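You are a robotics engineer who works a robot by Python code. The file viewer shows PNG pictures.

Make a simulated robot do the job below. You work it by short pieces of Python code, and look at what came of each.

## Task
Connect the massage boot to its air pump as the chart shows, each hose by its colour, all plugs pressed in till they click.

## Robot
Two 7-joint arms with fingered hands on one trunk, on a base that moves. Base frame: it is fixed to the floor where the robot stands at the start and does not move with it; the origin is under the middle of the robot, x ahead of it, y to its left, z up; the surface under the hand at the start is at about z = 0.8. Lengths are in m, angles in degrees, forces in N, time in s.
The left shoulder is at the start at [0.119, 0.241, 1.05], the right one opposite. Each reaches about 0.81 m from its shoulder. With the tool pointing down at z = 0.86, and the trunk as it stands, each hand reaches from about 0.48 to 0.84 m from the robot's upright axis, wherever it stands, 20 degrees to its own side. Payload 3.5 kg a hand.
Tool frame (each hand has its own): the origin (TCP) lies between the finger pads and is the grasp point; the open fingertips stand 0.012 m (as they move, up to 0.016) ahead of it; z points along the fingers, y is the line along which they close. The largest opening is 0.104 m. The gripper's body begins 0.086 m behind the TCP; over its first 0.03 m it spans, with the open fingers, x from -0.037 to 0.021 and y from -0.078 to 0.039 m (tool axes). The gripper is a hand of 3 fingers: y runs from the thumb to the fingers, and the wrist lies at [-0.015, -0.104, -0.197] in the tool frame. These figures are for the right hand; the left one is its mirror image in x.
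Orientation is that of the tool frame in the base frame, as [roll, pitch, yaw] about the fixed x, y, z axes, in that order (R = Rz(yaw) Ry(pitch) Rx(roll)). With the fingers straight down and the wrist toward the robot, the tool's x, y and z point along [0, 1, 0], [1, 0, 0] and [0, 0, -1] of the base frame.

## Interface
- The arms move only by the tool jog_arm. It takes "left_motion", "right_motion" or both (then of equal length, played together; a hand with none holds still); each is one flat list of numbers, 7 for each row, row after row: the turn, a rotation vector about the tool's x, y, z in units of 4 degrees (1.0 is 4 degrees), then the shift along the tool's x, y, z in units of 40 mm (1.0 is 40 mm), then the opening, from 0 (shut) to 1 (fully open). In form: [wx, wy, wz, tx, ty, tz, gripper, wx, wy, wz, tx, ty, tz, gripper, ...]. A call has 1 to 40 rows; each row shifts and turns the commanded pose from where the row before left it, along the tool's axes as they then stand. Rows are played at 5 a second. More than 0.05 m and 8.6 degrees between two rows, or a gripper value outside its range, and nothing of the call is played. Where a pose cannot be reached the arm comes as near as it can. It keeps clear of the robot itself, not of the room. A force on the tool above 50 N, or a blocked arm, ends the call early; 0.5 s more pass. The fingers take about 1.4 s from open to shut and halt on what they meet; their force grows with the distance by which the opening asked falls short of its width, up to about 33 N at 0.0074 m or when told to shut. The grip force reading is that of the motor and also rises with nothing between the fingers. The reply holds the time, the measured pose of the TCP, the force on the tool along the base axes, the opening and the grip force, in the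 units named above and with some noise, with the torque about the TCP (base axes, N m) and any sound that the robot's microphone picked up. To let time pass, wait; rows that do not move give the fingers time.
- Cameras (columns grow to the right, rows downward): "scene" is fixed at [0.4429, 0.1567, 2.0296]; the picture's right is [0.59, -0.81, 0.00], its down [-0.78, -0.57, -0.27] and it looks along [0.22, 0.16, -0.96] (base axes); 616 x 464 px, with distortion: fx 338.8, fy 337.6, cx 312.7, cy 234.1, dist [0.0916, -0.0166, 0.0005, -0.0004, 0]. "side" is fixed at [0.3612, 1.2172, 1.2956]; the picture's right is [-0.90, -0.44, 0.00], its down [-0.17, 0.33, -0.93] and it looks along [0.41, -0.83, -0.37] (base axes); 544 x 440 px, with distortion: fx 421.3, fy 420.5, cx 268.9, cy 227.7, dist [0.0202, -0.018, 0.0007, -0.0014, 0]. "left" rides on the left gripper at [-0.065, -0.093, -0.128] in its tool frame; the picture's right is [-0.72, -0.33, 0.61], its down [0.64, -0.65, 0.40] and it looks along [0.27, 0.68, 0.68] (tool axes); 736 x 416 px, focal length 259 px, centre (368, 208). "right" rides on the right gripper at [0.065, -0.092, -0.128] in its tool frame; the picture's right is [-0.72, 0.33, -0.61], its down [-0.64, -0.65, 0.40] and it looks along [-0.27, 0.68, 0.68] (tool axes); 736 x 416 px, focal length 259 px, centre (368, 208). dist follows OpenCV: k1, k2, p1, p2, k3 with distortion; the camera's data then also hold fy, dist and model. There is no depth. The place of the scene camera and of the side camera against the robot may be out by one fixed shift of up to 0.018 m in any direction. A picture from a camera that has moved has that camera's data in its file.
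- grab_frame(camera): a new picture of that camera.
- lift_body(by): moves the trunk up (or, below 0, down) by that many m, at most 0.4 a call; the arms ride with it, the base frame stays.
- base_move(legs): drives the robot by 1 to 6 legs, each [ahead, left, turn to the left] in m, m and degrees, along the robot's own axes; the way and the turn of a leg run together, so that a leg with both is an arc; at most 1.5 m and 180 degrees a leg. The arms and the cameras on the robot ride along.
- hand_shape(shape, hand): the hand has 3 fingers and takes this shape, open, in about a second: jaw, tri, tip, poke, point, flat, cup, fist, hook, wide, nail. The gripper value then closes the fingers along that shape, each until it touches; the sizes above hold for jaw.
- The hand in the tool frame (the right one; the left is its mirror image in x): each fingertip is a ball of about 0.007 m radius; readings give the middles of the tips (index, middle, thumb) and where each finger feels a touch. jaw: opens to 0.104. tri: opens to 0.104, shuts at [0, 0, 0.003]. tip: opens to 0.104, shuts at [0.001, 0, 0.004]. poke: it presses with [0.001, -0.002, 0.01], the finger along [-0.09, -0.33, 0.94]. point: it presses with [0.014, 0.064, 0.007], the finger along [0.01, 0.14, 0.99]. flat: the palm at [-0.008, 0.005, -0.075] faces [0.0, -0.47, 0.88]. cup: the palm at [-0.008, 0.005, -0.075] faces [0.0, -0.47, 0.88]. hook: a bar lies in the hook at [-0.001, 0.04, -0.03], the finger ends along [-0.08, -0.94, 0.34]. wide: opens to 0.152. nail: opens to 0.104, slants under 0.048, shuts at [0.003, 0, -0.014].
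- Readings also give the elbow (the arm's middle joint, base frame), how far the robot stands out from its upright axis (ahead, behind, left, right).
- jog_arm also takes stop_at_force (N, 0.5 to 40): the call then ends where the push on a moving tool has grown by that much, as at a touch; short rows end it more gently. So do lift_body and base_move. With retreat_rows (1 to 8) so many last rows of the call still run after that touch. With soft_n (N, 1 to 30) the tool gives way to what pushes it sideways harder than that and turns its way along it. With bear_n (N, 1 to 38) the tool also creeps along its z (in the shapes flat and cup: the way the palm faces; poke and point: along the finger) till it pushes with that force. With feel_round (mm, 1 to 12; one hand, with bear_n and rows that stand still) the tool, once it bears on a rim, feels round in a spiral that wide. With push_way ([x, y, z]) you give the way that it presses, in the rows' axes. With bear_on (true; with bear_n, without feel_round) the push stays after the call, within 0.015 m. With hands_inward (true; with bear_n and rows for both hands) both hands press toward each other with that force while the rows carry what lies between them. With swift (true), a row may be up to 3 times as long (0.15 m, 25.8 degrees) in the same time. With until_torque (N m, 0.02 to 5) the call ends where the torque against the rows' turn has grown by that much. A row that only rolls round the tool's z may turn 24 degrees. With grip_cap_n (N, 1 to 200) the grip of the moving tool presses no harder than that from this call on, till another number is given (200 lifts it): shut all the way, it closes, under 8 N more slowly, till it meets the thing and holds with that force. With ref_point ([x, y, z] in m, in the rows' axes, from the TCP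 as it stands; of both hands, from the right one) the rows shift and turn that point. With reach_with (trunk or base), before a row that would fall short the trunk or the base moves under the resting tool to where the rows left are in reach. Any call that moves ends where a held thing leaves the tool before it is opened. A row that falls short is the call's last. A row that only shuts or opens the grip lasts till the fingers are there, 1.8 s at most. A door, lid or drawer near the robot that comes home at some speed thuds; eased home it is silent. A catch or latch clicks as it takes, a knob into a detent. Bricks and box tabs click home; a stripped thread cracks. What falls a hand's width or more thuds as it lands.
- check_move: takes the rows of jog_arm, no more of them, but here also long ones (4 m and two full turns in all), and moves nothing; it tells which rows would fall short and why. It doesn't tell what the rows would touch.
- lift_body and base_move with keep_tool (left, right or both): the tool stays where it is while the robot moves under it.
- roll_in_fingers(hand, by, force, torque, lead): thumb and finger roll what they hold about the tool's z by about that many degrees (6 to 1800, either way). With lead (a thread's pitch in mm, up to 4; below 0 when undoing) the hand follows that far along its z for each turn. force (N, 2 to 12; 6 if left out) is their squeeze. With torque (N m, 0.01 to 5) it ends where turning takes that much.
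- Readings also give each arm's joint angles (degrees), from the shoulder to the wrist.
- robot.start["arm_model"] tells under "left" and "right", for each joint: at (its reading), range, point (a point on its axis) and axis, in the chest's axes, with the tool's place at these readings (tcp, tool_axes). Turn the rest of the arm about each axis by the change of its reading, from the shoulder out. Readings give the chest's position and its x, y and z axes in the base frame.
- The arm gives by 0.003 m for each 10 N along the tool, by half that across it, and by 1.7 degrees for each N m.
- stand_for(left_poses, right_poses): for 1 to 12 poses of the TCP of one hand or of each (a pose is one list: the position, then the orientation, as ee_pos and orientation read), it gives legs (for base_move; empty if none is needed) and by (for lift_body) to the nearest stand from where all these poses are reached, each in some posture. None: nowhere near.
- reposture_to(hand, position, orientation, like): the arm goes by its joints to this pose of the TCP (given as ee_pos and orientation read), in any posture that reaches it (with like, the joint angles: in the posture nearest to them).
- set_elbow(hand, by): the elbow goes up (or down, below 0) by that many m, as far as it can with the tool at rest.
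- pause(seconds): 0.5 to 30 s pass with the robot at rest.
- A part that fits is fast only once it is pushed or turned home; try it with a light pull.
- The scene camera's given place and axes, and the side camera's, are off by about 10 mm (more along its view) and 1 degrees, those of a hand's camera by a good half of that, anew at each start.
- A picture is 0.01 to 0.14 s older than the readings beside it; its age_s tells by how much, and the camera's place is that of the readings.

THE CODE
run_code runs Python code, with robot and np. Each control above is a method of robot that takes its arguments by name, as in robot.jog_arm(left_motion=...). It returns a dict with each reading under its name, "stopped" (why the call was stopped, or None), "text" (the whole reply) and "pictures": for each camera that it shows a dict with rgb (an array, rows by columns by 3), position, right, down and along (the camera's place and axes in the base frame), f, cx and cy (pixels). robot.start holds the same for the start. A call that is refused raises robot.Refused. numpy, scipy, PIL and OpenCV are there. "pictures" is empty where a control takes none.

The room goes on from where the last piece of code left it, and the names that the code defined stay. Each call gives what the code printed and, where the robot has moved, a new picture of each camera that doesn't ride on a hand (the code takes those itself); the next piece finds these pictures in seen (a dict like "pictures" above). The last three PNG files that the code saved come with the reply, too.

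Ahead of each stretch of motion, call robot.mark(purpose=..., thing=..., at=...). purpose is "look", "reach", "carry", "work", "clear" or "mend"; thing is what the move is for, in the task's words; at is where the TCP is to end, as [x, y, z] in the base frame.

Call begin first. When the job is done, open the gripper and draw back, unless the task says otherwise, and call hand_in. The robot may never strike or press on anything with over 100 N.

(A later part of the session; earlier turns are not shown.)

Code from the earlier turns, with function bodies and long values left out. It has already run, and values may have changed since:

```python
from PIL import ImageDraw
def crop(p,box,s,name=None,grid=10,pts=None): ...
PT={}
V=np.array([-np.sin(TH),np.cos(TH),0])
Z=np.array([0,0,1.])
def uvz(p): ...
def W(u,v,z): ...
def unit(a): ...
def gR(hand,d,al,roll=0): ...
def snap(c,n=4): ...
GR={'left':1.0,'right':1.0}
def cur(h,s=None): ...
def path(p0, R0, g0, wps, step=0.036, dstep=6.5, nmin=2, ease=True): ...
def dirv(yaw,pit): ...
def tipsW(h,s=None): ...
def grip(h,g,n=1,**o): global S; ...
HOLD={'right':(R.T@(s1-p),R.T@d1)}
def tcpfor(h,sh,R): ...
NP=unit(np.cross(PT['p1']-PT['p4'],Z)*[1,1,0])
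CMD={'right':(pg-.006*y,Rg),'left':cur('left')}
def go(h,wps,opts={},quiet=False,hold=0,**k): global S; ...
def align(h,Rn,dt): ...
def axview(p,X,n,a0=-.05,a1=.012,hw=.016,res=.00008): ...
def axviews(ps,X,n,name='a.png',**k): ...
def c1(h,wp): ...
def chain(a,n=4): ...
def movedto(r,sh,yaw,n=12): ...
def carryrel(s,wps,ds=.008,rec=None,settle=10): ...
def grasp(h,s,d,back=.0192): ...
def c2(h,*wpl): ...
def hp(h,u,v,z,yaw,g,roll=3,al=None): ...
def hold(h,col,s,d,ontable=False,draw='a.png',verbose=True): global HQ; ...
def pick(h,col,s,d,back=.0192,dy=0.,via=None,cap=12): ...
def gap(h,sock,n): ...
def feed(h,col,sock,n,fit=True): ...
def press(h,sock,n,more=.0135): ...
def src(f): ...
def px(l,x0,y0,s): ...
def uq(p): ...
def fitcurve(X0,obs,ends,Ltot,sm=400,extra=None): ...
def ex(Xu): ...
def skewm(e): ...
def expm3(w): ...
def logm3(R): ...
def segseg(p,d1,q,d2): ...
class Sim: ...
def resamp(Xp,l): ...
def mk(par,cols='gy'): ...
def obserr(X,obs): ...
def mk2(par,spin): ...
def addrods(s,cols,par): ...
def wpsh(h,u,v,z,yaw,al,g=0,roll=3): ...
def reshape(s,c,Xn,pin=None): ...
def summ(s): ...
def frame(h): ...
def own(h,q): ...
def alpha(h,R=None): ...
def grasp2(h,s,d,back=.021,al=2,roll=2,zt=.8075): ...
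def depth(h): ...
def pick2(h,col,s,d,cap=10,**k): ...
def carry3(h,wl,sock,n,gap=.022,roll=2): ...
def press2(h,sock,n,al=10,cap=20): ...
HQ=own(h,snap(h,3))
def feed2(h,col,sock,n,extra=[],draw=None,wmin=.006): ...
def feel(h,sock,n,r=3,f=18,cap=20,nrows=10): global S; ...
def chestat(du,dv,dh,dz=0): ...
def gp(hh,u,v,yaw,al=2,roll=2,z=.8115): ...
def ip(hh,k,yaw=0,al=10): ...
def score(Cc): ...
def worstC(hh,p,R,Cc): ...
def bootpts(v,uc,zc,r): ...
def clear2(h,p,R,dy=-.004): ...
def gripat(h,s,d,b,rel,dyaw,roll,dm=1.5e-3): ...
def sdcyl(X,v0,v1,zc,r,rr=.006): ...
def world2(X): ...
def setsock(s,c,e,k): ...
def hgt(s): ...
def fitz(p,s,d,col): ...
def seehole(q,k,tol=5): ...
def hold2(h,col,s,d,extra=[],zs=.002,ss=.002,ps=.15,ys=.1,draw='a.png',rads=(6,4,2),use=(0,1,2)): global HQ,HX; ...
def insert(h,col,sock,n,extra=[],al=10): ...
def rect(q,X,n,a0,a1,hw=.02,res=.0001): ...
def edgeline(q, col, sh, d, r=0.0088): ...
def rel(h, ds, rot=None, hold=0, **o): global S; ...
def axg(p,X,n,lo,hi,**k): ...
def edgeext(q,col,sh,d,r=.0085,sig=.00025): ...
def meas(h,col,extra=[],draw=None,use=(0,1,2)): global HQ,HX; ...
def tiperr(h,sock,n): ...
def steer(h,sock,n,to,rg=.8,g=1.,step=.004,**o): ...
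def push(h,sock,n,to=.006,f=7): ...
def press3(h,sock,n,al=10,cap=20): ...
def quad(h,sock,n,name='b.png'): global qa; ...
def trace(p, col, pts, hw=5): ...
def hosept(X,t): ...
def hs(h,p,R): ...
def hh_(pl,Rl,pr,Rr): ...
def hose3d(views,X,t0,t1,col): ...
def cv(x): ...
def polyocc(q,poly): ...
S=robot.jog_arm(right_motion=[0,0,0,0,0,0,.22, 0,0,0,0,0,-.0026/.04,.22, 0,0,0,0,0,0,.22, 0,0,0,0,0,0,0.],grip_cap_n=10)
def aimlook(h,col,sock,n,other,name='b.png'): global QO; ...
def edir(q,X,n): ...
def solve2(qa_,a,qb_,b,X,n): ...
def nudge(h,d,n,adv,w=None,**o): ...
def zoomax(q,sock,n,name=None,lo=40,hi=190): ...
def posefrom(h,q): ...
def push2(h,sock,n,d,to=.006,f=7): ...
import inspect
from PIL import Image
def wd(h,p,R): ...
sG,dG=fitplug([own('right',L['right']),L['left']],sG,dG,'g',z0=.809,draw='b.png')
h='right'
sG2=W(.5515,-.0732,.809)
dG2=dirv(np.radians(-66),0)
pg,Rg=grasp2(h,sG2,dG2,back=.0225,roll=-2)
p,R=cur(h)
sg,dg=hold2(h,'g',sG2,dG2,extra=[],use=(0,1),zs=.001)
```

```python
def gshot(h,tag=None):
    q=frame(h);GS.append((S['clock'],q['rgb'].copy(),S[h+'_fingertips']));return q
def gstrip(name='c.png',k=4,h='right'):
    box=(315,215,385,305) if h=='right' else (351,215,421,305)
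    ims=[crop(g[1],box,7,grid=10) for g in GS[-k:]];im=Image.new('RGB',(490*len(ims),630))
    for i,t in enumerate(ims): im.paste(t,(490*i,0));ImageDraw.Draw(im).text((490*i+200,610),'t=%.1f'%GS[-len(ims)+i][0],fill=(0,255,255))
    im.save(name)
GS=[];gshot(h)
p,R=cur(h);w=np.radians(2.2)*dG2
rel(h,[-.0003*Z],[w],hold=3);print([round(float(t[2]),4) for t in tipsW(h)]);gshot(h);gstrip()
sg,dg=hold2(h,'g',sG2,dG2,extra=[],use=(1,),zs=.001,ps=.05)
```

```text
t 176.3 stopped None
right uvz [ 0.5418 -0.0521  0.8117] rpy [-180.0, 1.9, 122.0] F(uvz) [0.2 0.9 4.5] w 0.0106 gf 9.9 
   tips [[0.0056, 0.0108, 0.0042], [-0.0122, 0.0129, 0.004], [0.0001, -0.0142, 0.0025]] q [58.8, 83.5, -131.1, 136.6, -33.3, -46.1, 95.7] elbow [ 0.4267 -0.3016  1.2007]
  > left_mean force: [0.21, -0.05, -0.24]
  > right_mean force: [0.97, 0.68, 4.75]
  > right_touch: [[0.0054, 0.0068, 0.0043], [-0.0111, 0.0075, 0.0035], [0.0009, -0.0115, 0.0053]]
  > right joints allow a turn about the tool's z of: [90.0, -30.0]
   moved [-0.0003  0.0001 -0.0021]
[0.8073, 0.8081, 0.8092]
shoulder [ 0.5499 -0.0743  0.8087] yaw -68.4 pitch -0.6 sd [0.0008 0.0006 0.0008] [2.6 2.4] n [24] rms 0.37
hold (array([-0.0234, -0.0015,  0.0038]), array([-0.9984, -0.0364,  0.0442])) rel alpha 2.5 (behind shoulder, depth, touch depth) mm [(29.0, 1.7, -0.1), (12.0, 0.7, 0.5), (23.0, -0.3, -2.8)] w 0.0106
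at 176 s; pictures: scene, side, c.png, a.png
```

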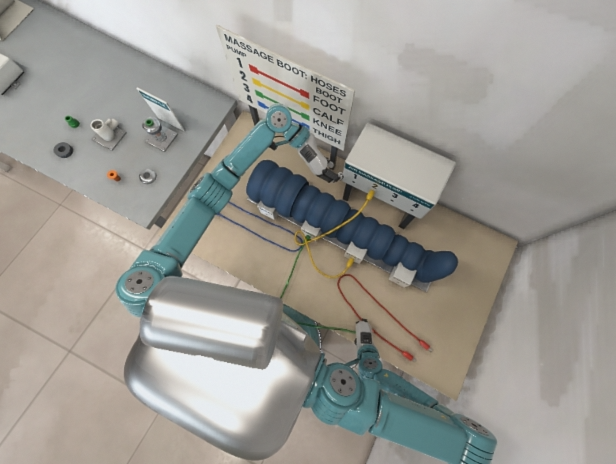

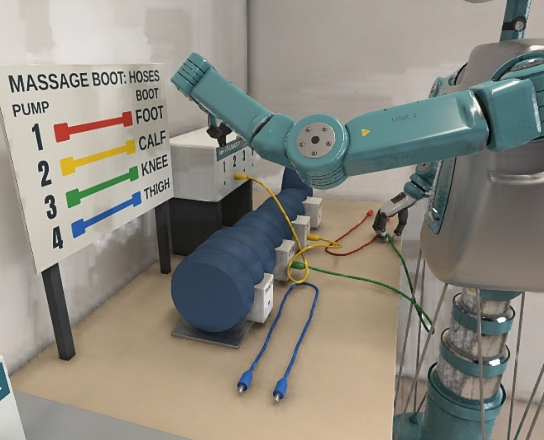

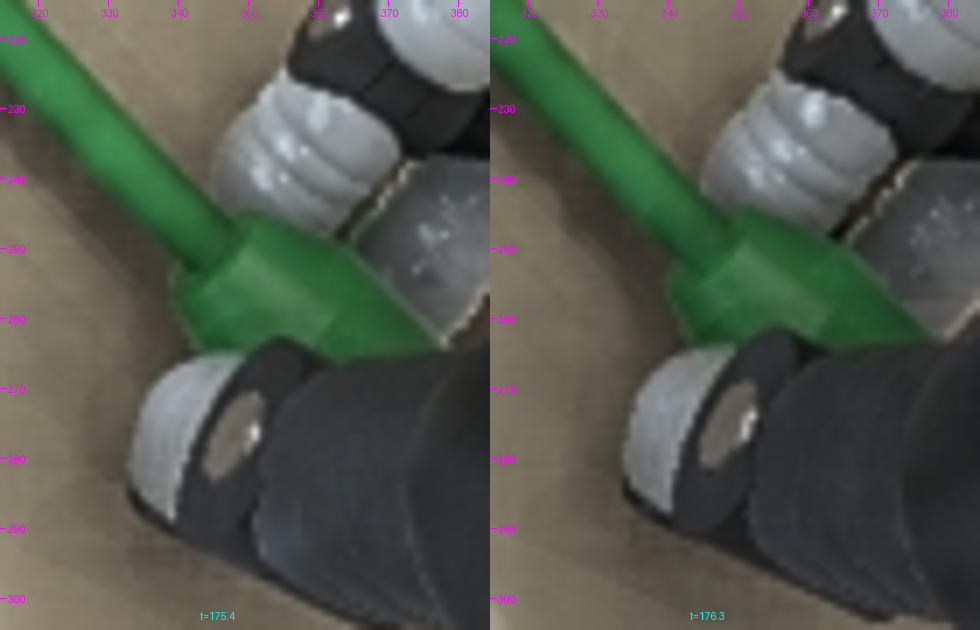

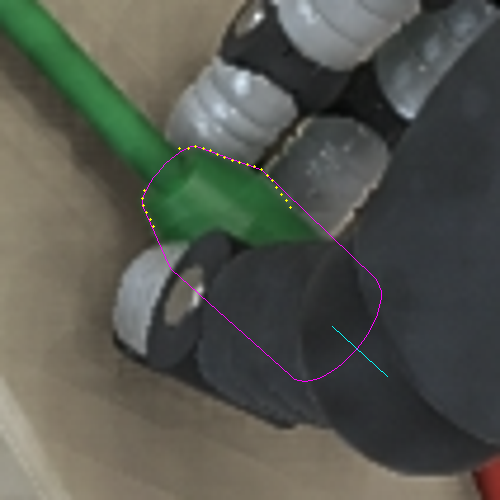

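```python
HOLD[h]=(np.array([-.0234,-.0015,.0042]),unit(np.array([-.998,-.04,.044])))
for al in (0,3,6,9,12):
  for yo in (0,5,10):
    R_=gR(h,dirv(np.radians(yo),0),al,0);print(al,yo,[np.round(clear2(h,tcpfor(h,PT['p3']-g*NP,R_),R_),4)[:2] for g in(.02,.012,.007,0)])
CMD[h]=(cur(h)[0]-.0014*Z,cur(h)[1])
wl=carry3(h,[(.558,-.076,.825,-64),(.63,-.075,.868,-46),(.75,-.01,.975,-22),(.87,.05,1.016,-4)],'p3',NP,gap=.024,roll=0)
c1(h,wl);print([round(wd(h,a,b),3) for a,b,g in path(*CMD[h],0,wl)]);print([np.round(clear2(h,a,b)[2],3) for a,b,g in path(*CMD[h],0,wl)])
print(np.round([uvz(a+b@HOLD[h][0]) for a,b,g in path(*CMD[h],0,wl)],3))
```

```text
0 0 [array([ 0.0096, 38.    ]), array([ 0.0017, 38.    ]), array([-0.0032, 38.    ]), array([-0.0096, 38.    ])]
0 5 [array([ 0.0084, 39.    ]), array([ 0.0007, 38.    ]), array([-0.0041, 38.    ]), array([-0.0103, 38.    ])]
0 10 [array([ 0.0064, 39.    ]), array([-0.0003, 38.    ]), array([-0.0051, 38.    ]), array([-0.0109, 38.    ])]
3 0 [array([ 0.0149, 38.    ]), array([ 0.0069, 38.    ]), array([ 0.002, 38.   ]), array([-0.0049, 38.    ])]
3 5 [array([ 0.0133, 39.    ]), array([ 0.0059, 38.    ]), array([ 0.0009, 38.    ]), array([-0.0059, 38.    ])]
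3 10 [array([ 0.0111, 39.    ]), array([ 0.0045, 39.    ]), array([-0.0001, 38.    ]), array([-0.0069, 38.    ])]
6 0 [array([ 0.0201, 38.    ]), array([ 0.0121, 38.    ]), array([ 0.0071, 38.    ]), array([ 0.0002, 38.    ])]
6 5 [array([ 0.0184, 39.    ]), array([ 0.0111, 38.    ]), array([ 0.0061, 38.    ]), array([-0.0009, 38.    ])]
6 10 [array([ 0.016, 39.   ]), array([ 0.0088, 39.    ]), array([ 0.0047, 39.    ]), array([-0.002, 38.   ])]
9 0 [array([0.0238, 3.    ]), array([0.0158, 3.    ]), array([0.0108, 3.    ]), array([0.0038, 3.    ])]
9 5 [array([ 0.0235, 39.    ]), array([ 0.016, 39.   ]), array([ 0.0112, 38.    ]), array([ 0.0042, 38.    ])]
9 10 [array([ 0.021, 39.   ]), array([ 0.0135, 39.    ]), array([ 0.009, 39.   ]), array([ 0.003, 38.   ])]
12 0 [array([0.0245, 7.    ]), array([0.0165, 7.    ]), array([0.0115, 7.    ]), array([0.0045, 7.    ])]
12 5 [array([ 0.0266, 11.    ]), array([ 0.0186, 11.    ]), array([ 0.0136, 11.    ]), array([ 0.0066, 11.    ])]
12 10 [array([ 0.0261, 39.    ]), array([ 0.0184, 39.    ]), array([ 0.0137, 39.    ]), array([ 0.0073, 39.    ])]
16 every row is in reach
[0.263, 0.256, 0.261, 0.271, 0.279, 0.285, 0.293, 0.306, 0.327, 0.354, 0.384, 0.418, 0.456, 0.496, 0.522, 0.534]
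[np.float64(0.193), np.float64(0.18), np.float64(0.159), np.float64(0.137), np.float64(0.119), np.float64(0.107), np.float64(0.097), np.float64(0.091), np.float64(0.083), np.float64(0.075), np.float64(0.072), np.float64(0.073), np.float64(0.074), np.float64(0.073), np.float64(0.073), np.float64(0.074)]
[[ 0.554 -0.075  0.818]
 [ 0.569 -0.077  0.835]
 [ 0.594 -0.077  0.849]
 [ 0.621 -0.076  0.862]
 [ 0.648 -0.071  0.883]
 [ 0.672 -0.06   0.907]
 [ 0.695 -0.046  0.93 ]
 [ 0.718 -0.03   0.952]
 [ 0.744 -0.014  0.971]
 [ 0.772  0.002  0.986]
 [ 0.801  0.019  1.   ]
 [ 0.831  0.034  1.01 ]
 [ 0.863  0.048  1.016]
 [ 0.897  0.057  1.015]
 [ 0.919  0.06   1.012]
 [ 0.93   0.062  1.01 ]]
at 176 s; pictures: scene, side
```

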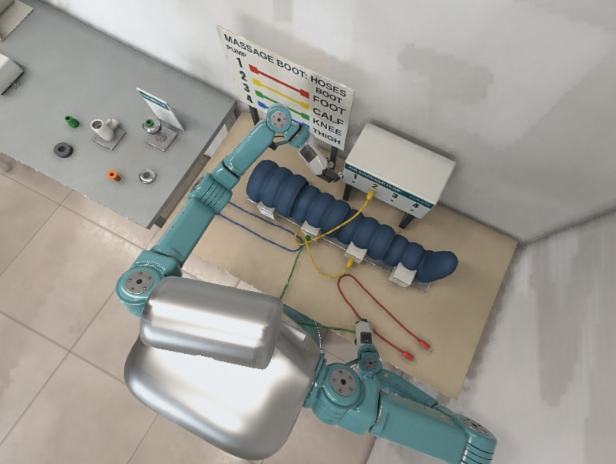

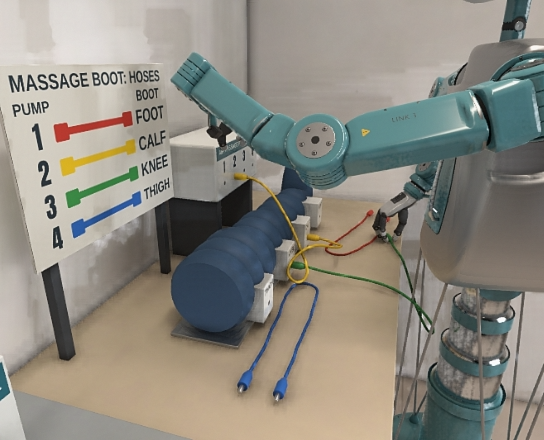

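```python
robot.mark(purpose='carry',thing='green hose plug to pump socket 3',at=[float(x) for x in wl[-1][0]])
go(h,wl[:2],opts=dict(grip_cap_n=8))
gshot(h);gstrip();sg,dg=meas(h,'g',draw='a.png');print(HOLD[h],S['right_ft_torque'])
```

```text
t 177.9 stopped None
right uvz [ 0.6161 -0.0565  0.8725] rpy [179.8, 2.8, 142.6] F(uvz) [-0.5  0.1  0.6] w 0.0109 gf 7.2 
   tips [[0.0069, 0.0109, 0.0039], [-0.0109, 0.0113, 0.004], [0.0001, -0.0142, 0.0025]] q [66.4, 92.4, -110.5, 135.5, 25.3, -22.8, 32.4] elbow [ 0.4013 -0.3069  1.2354]
  > right_touch: [[0.0042, 0.0062, 0.0041], [-0.0096, 0.0072, 0.0042], [-0.0001, -0.0099, 0.004]]
  > right joints allow a turn about the tool's z of: [0.0, 0.0]
   err [0.0014 0.0005 0.0013] [-0.01 -0.34  0.26]
   edge: n 23 span -22.5..-11.5 mm, tip off 1.0 mm, mid off 0.1 mm, slope 1.7 deg, rms 0.14
shoulder [ 0.6308 -0.0742  0.8695] yaw -47.7 pitch -0.7 sd [0.0006 0.0006 0.0011] [2.1 2.9] n [24] rms 0.42
   turned 1.1 rel alpha 3.5 [(30.0, 1.7, -0.2), (12.0, 0.7, -0.2), (22.0, -0.2, -1.5)]
(array([-0.0227, -0.0019,  0.0041]), array([-0.9975, -0.0339,  0.0615])) [-0.05, 0.03, -0.03]
at 178 s; pictures: scene, side, c.png, a.png
```

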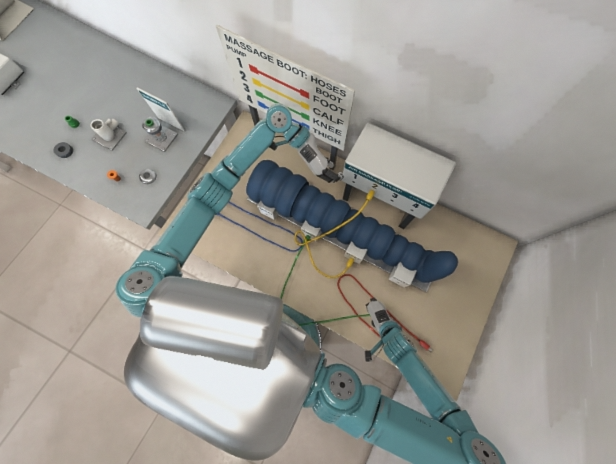

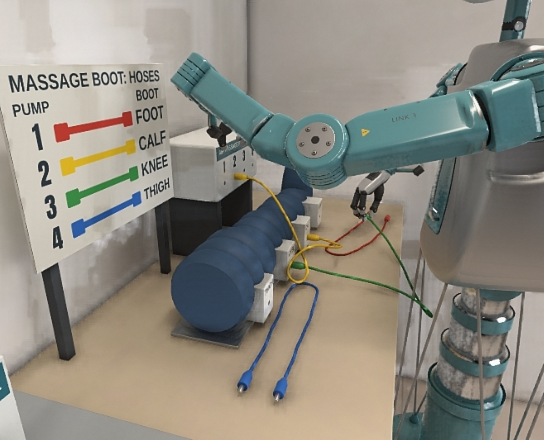

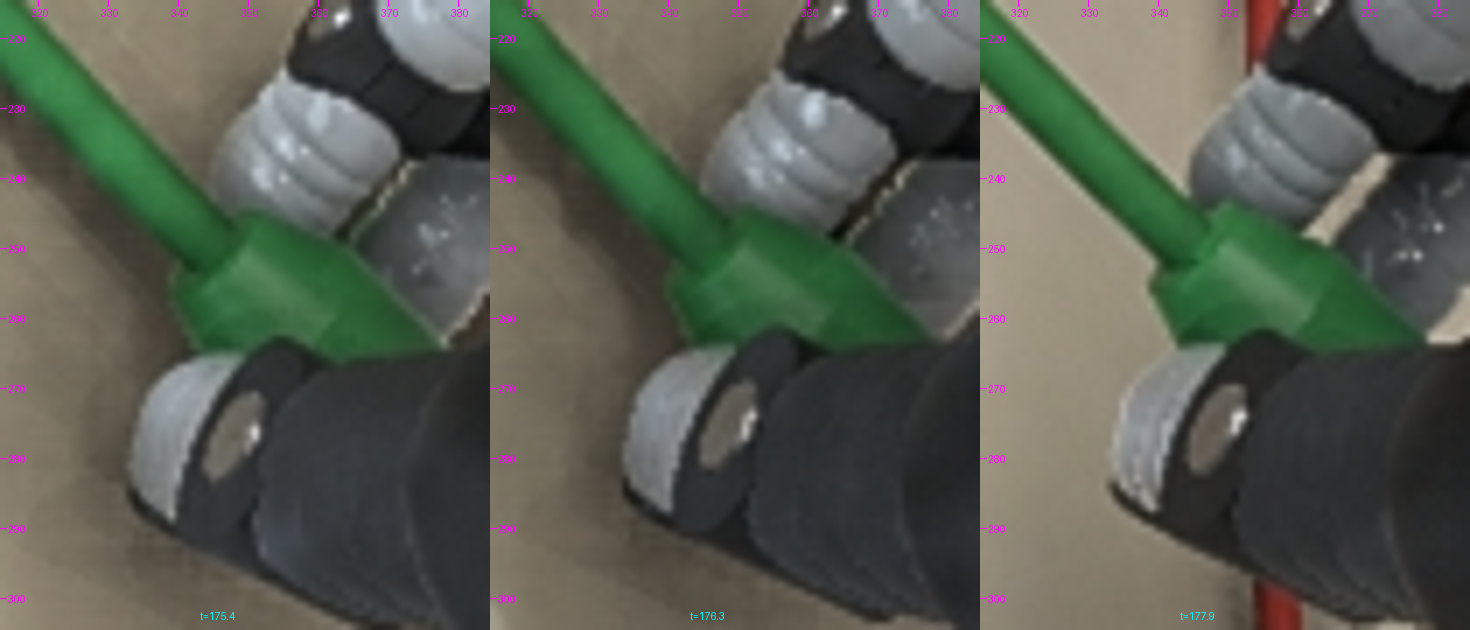

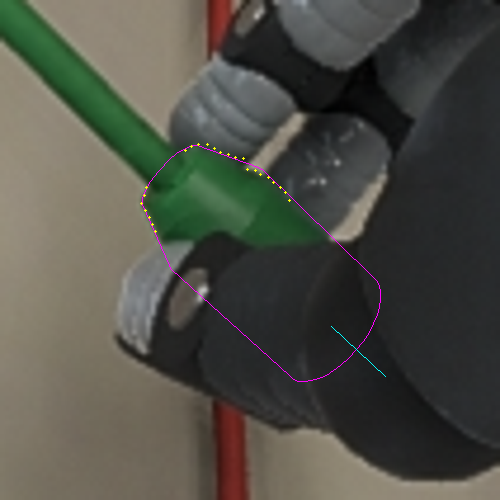

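```python
wl=carry3(h,[(.75,-.01,.975,-22),(.87,.05,1.016,-3,2)],'p3',NP,gap=.022,roll=0)
Ri=align(h,gR(h,NP,5,0),unit(NP+.03*Z));tipt=PT['p3']-.007*NP;wl[-1]=(tipt-Ri@(HOLD[h][0]+.015*HOLD[h][1]),Ri,0)
c1(h,wl)
go(h,wl)
gshot(h);gstrip();sg,dg=aimlook(h,'g','p3',NP,'left');print(HOLD[h],alpha(h))
```

```text
13 every row is in reach
t 181.1 stopped None
right uvz [0.9084 0.0618 1.0106] rpy [-179.8, 5.1, -169.5] F(uvz) [ 0.8  0.1 -0.9] w 0.011 gf 5.7 
   tips [[0.0065, 0.0115, 0.0038], [-0.0109, 0.0113, 0.004], [0.0009, -0.015, 0.003]] q [84.8, 35.0, -78.4, 61.9, 112.2, -71.6, -71.0] elbow [ 0.648  -0.1468  1.2095]
  > right_touch: [[0.0055, 0.0059, 0.0039], [-0.0105, 0.0065, 0.0042], [-0.0001, -0.0102, 0.0033]]
  > right joints allow a turn about the tool's z of: [220.0, -30.0]
   err [-0.0002 -0.0009 -0.0013] [-0.16  0.12 -0.03]
   edge: n 20 span -22.5..-13.0 mm, tip off 0.0 mm, mid off 0.1 mm, slope -0.2 deg, rms 0.22
shoulder [0.9319 0.0596 1.0084] yaw -2.4 pitch 2.0 sd [0.0004 0.0008 0.0011] [2.1 2.7] n [23] rms 0.34
   turned 2.6 rel alpha 3.1 [(31.0, 1.2, -0.1), (13.0, 0.4, -0.2), (23.0, -0.0, -0.3)]
tip error to correct [-0.      0.0028  0.0015] gap 0.0217
(array([-0.0231, -0.0031,  0.0043]), array([-0.9955, -0.0787,  0.0536])) 5.1000000000000005
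at 181 s; pictures: scene, side, c.png, b.png
```

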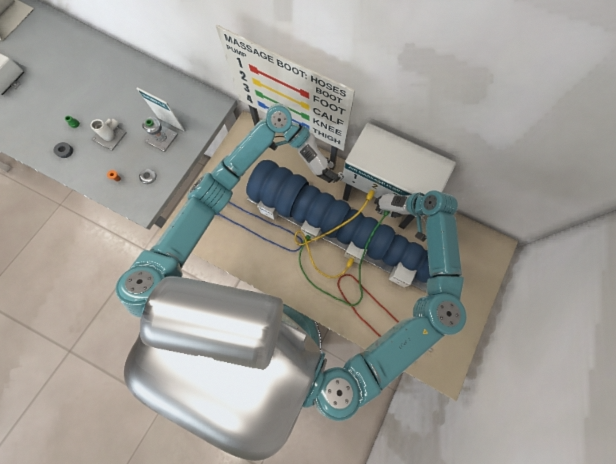

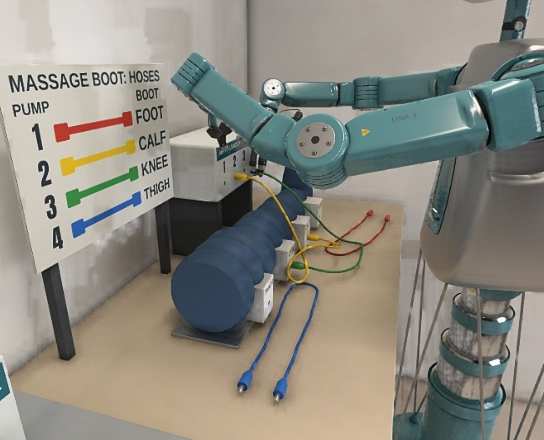

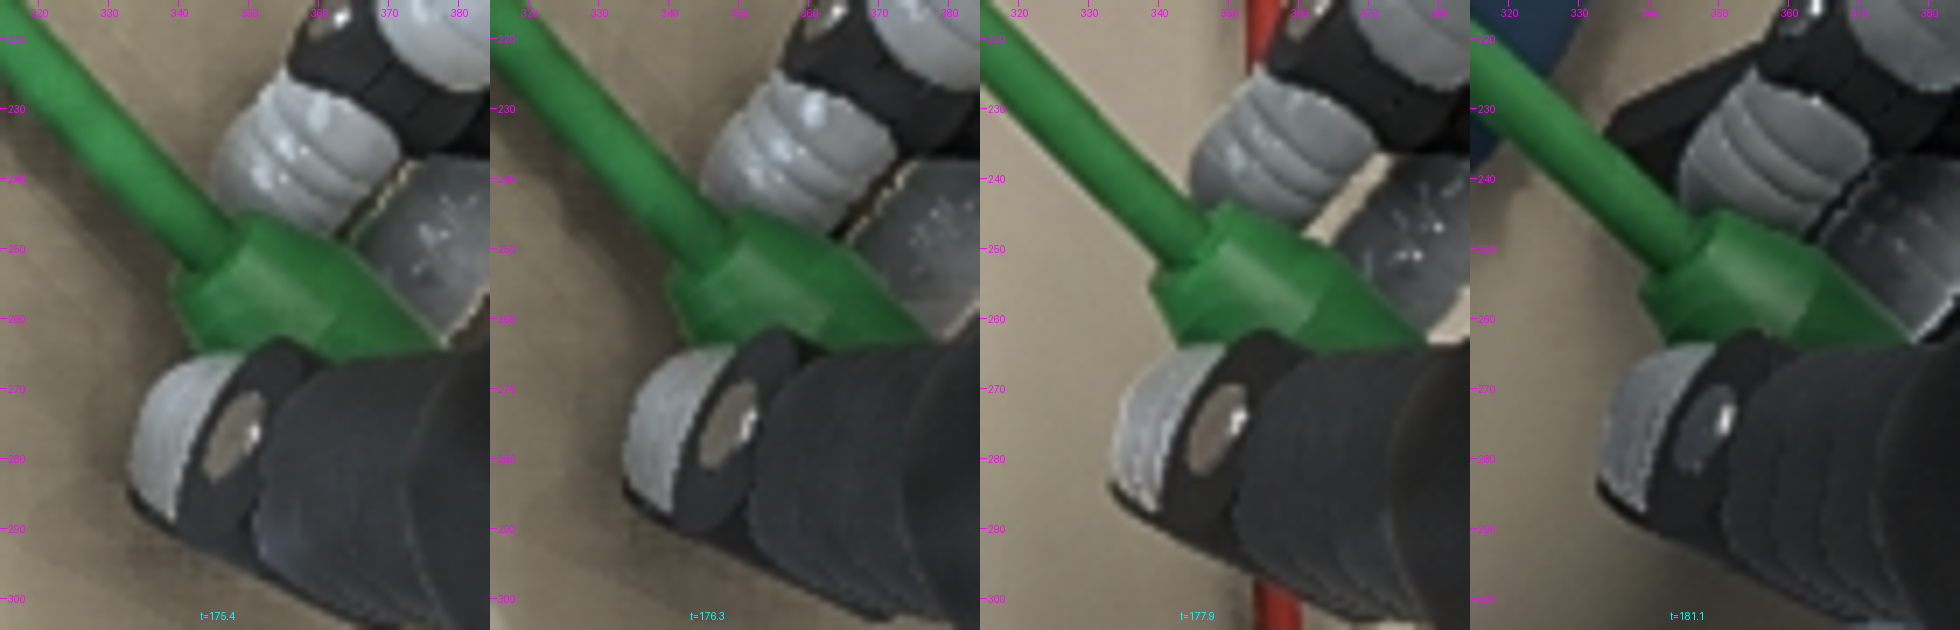

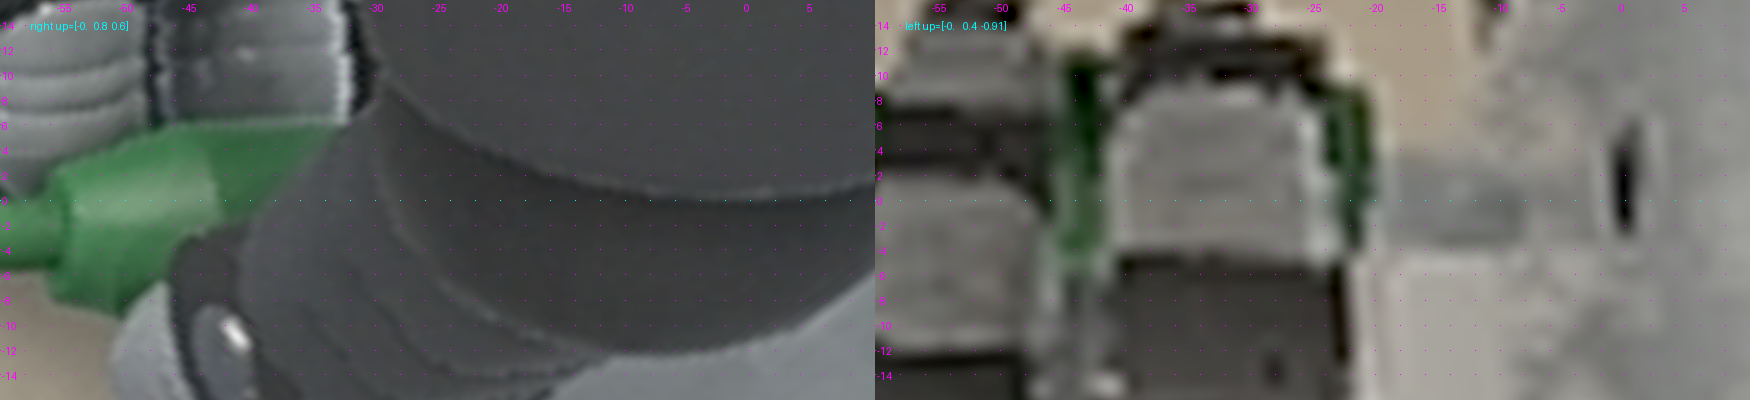

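```python
QO=snap('left',8)
ims=[zoomax(QO,'p3',NP),axview(HQ,PT['p4'],NP,a0=-.012,a1=.012,hw=.014,res=.00005),axview(HQ,PT['p2'],NP,a0=-.036,a1=.0,hw=.014,res=.00005)]
im=Image.new('RGB',(sum(i.width for i in ims),560));x=0
for i in ims: im.paste(i,(x,0));x+=i.width
im.save('a.png')
Image.fromarray(HQ['rgb']).resize((1472,832),Image.LANCZOS).save('b.png')
print(edgeline(HQ,'g',PT['p3']-.022*NP-.0027*edir(HQ,PT['p3'],NP),NP))
ps=[cur('right',robot.grab_frame(camera='right'))[0] if False else None]
r=robot.grab_frame(camera='right');print(r.keys())
```

```text
edge: n 19 span -22.5..-13.5 mm, tip off -0.6 mm, mid off -0.1 mm, slope -0.8 deg, rms 0.22
(np.float64(-0.0003772776805364732), np.float64(-0.013451367504269023), array([-0.1204,  0.7984,  0.5899]))
dict_keys(['stopped', 'text', 'taken', 'pictures'])
at 181 s; pictures: a.png, b.png
```

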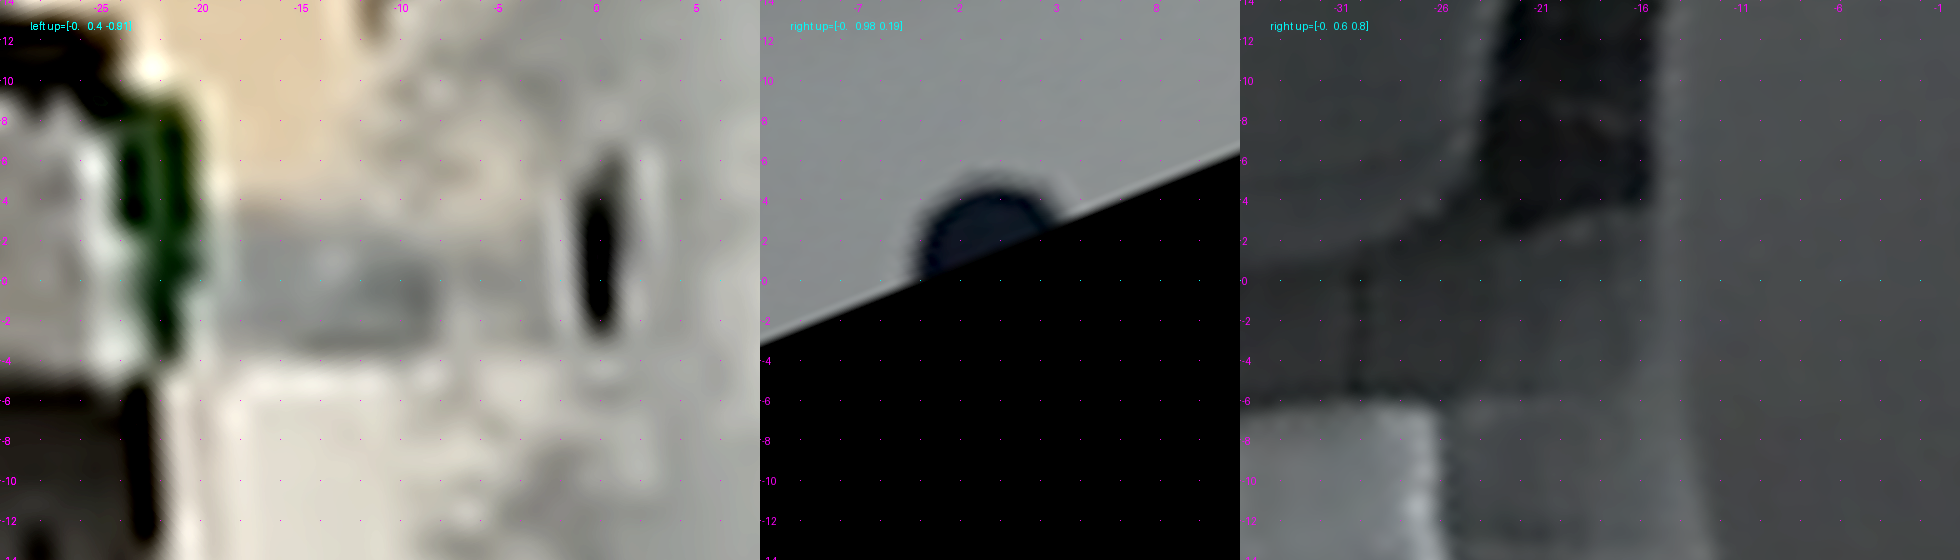

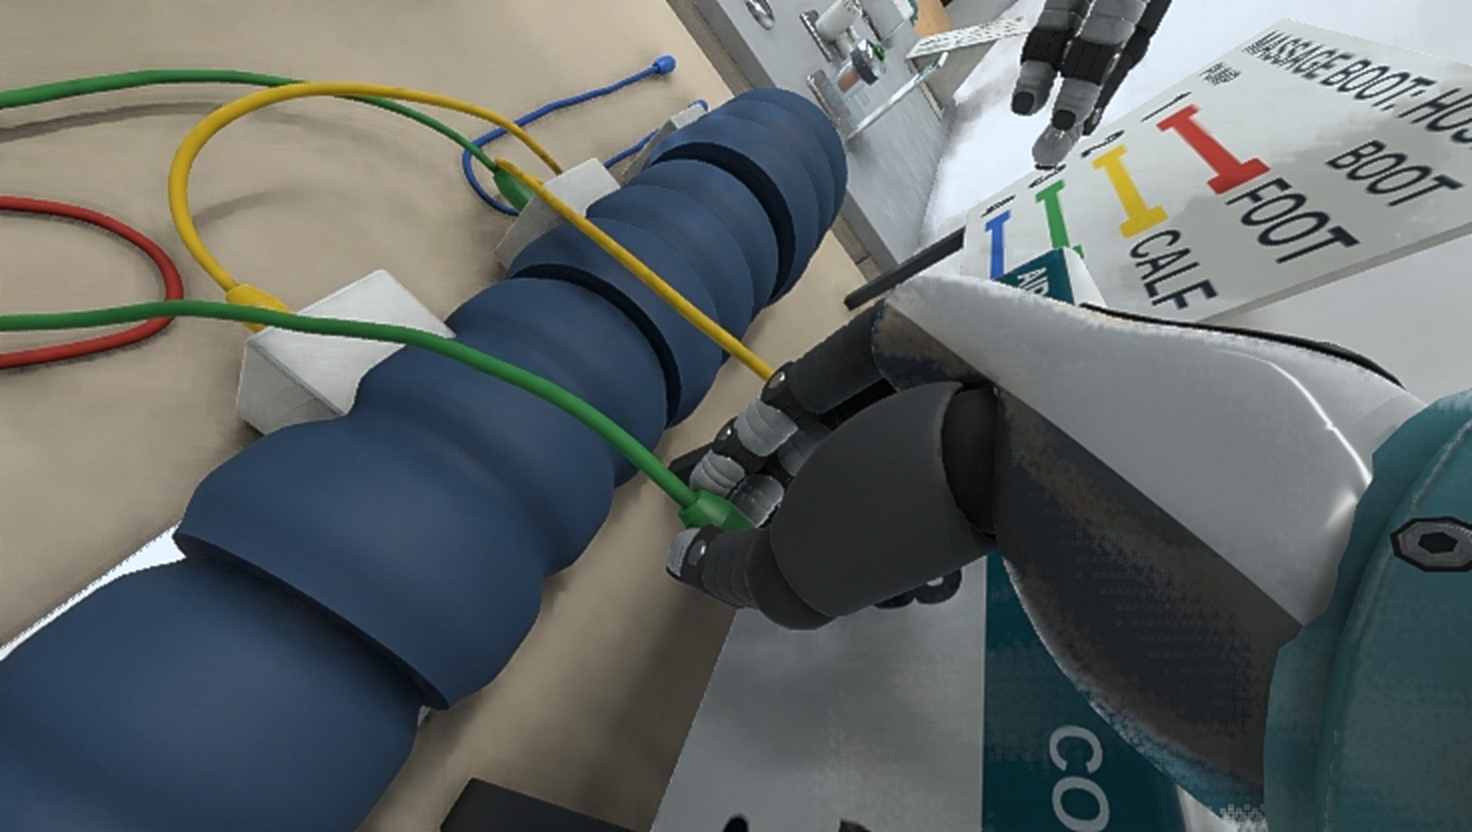

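```python
robot.mark(purpose='work',thing='green hose plug into pump socket 3',at=[float(x) for x in W(.930,.060,1.012)])
def zoom2(h,col,sock,n,other,name='a.png',nb=None):
    global HQ,QO
    HQ=own(h,frame(h));QO=snap(other,8)
    ims=[zoomax(QO,sock,n),axview(HQ,PT[sock],n,a0=-.055,a1=-.015,hw=.014,res=.00005)]+([axview(HQ,PT[nb],n,a0=-.01,a1=.01,hw=.014,res=.00005)] if nb else [])
    im=Image.new('RGB',(sum(i.width for i in ims),560));x=0
    for i in ims: im.paste(i,(x,0));x+=i.width
    im.save(name)
d=solve2(HQ,3.4,QO,2.6,PT['p3'],NP);print(uvz(d))
nudge(h,d,NP,.003,w=np.radians(3.8)*Z,stop_at_force=5)
zoom2(h,'g','p3',NP,'left',nb='p4');print(edgeline(HQ,'g',PT['p3']-.019*NP,NP))
```

```text
[-0.      0.0048 -0.0007]
t 181.7 stopped None
right uvz [0.9102 0.0643 1.0113] rpy [-179.9, 5.4, -165.5] F(uvz) [-0.4  0.6 -1.2] w 0.01 gf 5.4 
   tips [[0.0065, 0.0115, 0.0038], [-0.0109, 0.0113, 0.004], [0.0009, -0.015, 0.003]] q [84.9, 32.4, -77.7, 57.2, 113.1, -75.0, -76.5] elbow [ 0.6571 -0.134   1.2082]
  > right_touch: [[0.0039, 0.0057, 0.0044], [-0.0099, 0.007, 0.0039], [0.0006, -0.0099, 0.003]]
  > right joints allow a turn about the tool's z of: [220.0, -30.0]
   moved [0.0018 0.0025 0.0007]
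   edge: n 13 span -22.5..-16.5 mm, tip off 3.4 mm, mid off -0.6 mm, slope 6.7 deg, rms 0.13
(np.float64(0.0016367109987968885), np.float64(0.11636109657914226), array([-0.1177,  0.7807,  0.6137]))
at 182 s; pictures: scene, side, a.png
```

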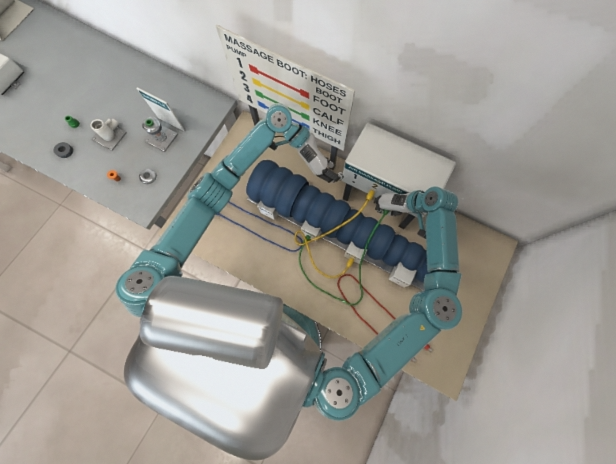

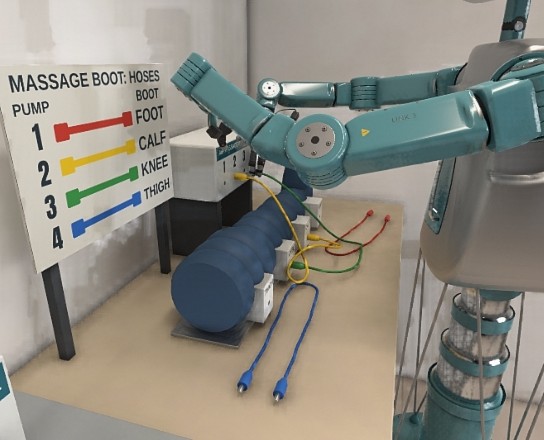

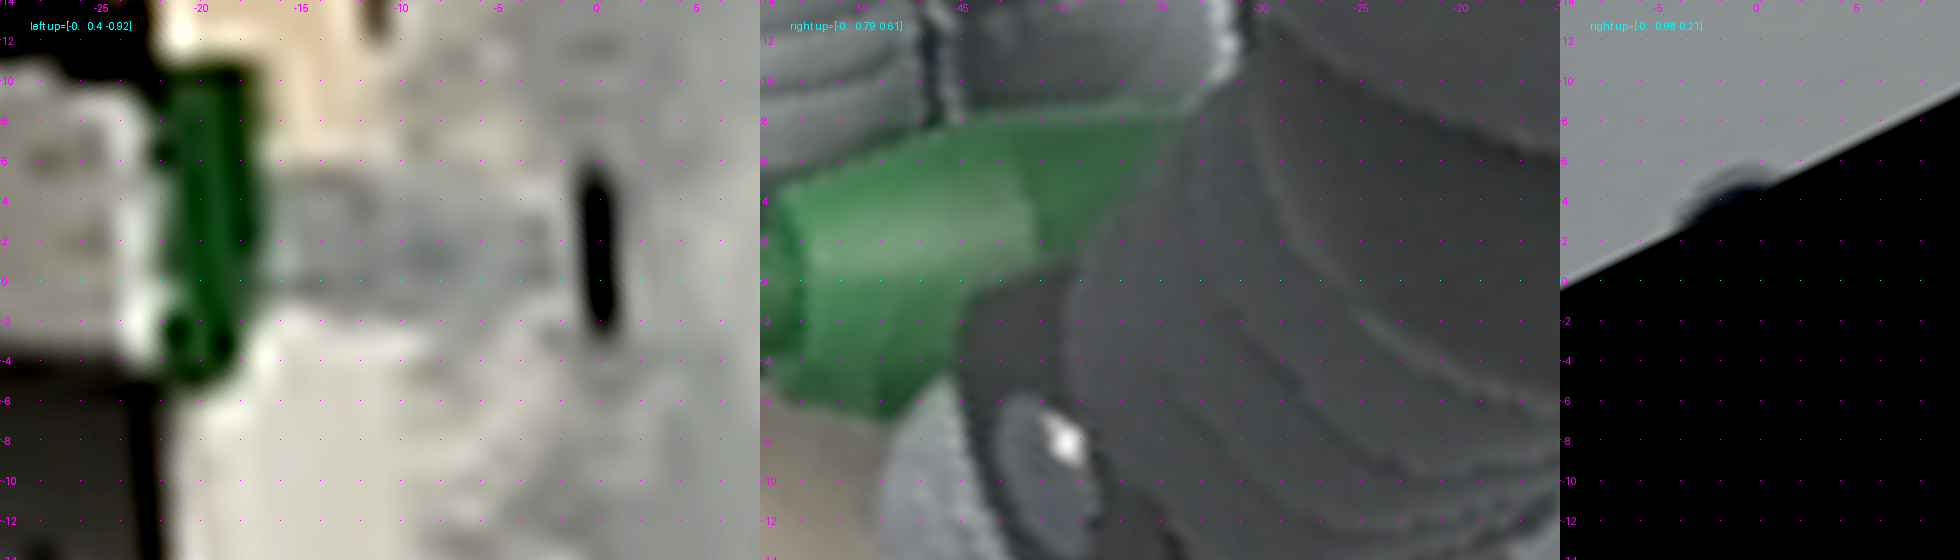

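```python
ok=push2(h,'p3',NP,-.0003*V-.0004*Z,to=.0075,f=7)
zoom2(h,'g','p3',NP,'left');print(ok,clear2(h,*cur(h)),S['right_ft_torque'])
```

```text
t 183.0 stopped None
right uvz [0.9198 0.065  1.0093] rpy [-180.0, 5.0, -165.5] F(uvz) [-7.  -0.1 -0.3] w 0.0106 gf 7.8 
   tips [[0.006, 0.0126, 0.0038], [-0.0109, 0.0113, 0.004], [0.0009, -0.015, 0.003]] q [85.3, 29.2, -77.3, 50.7, 113.2, -76.7, -79.3] elbow [ 0.662  -0.1188  1.2099]
  > right_touch: [[0.0046, 0.0078, 0.0037], [-0.0098, 0.0066, 0.0041], [0.0011, -0.009, 0.002]]
  > right joints allow a turn about the tool's z of: [210.0, -20.0]
   moved [ 0.0096  0.0007 -0.002 ]
gap now 0.0102
True (np.float64(0.00583530641745553), np.int64(39), np.float64(0.07417851269766512), np.int64(23)) [-0.01, 0.01, -0.06]
at 183 s; pictures: scene, side, a.png
```

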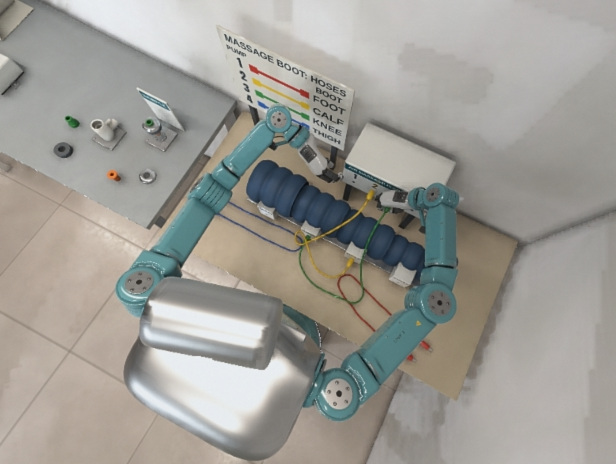

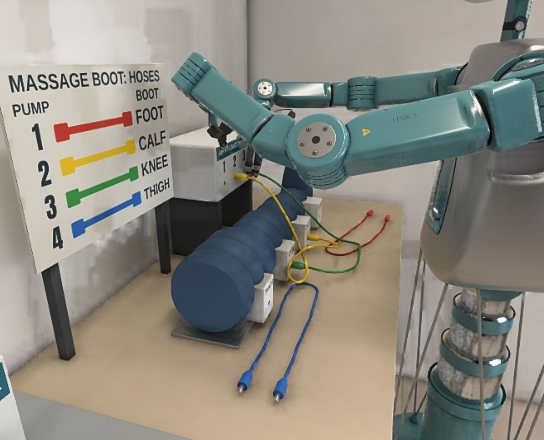

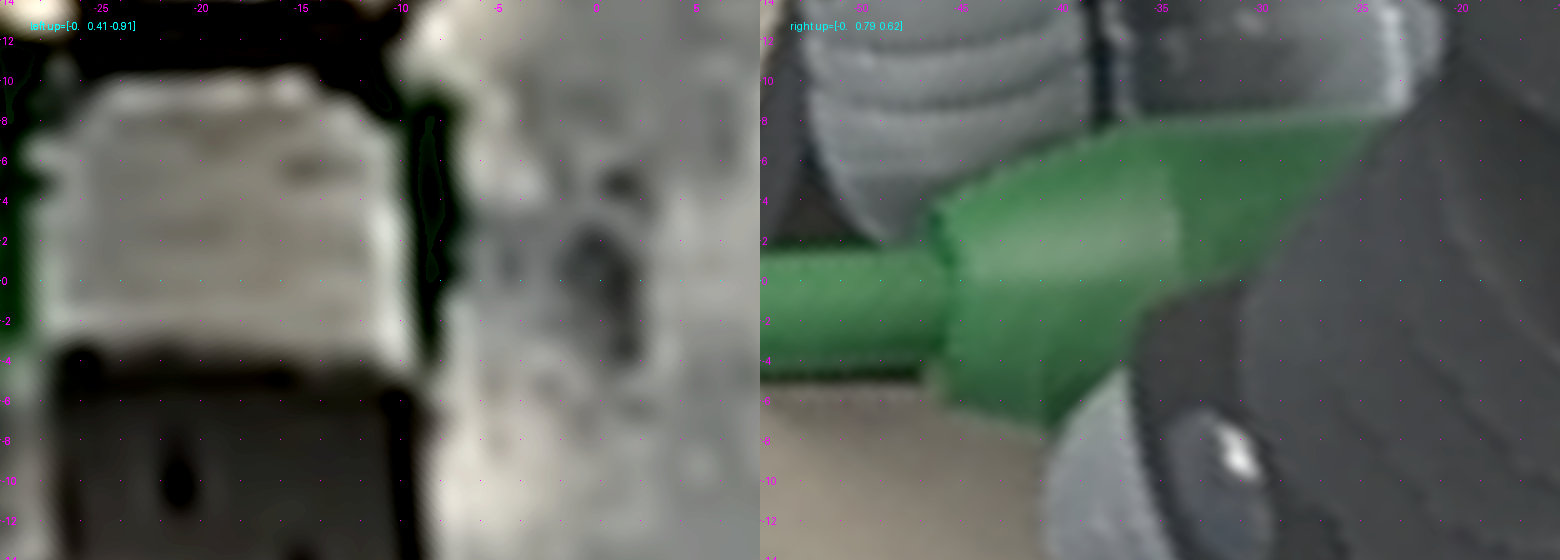

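```python
sg,dg=meas(h,'g',draw=None);gshot(h);gstrip()
axviews([HQ,QO],PT['p3'],NP,'b.png',a0=-.07,a1=.01)
```

```text
edge: n 20 span -22.5..-13.0 mm, tip off 0.6 mm, mid off -0.0 mm, slope 1.1 deg, rms 0.20
shoulder [0.9423 0.0643 1.0071] yaw -0.9 pitch 3.5 sd [0.0004 0.0008 0.001 ] [2.2 2.8] n [26] rms 0.43
   turned 3.0 rel alpha 1.4 [(30.0, 0.4, 0.1), (13.0, 0.2, -0.1), (21.0, -0.6, 1.0)]
at 183 s; pictures: c.png, b.png
```

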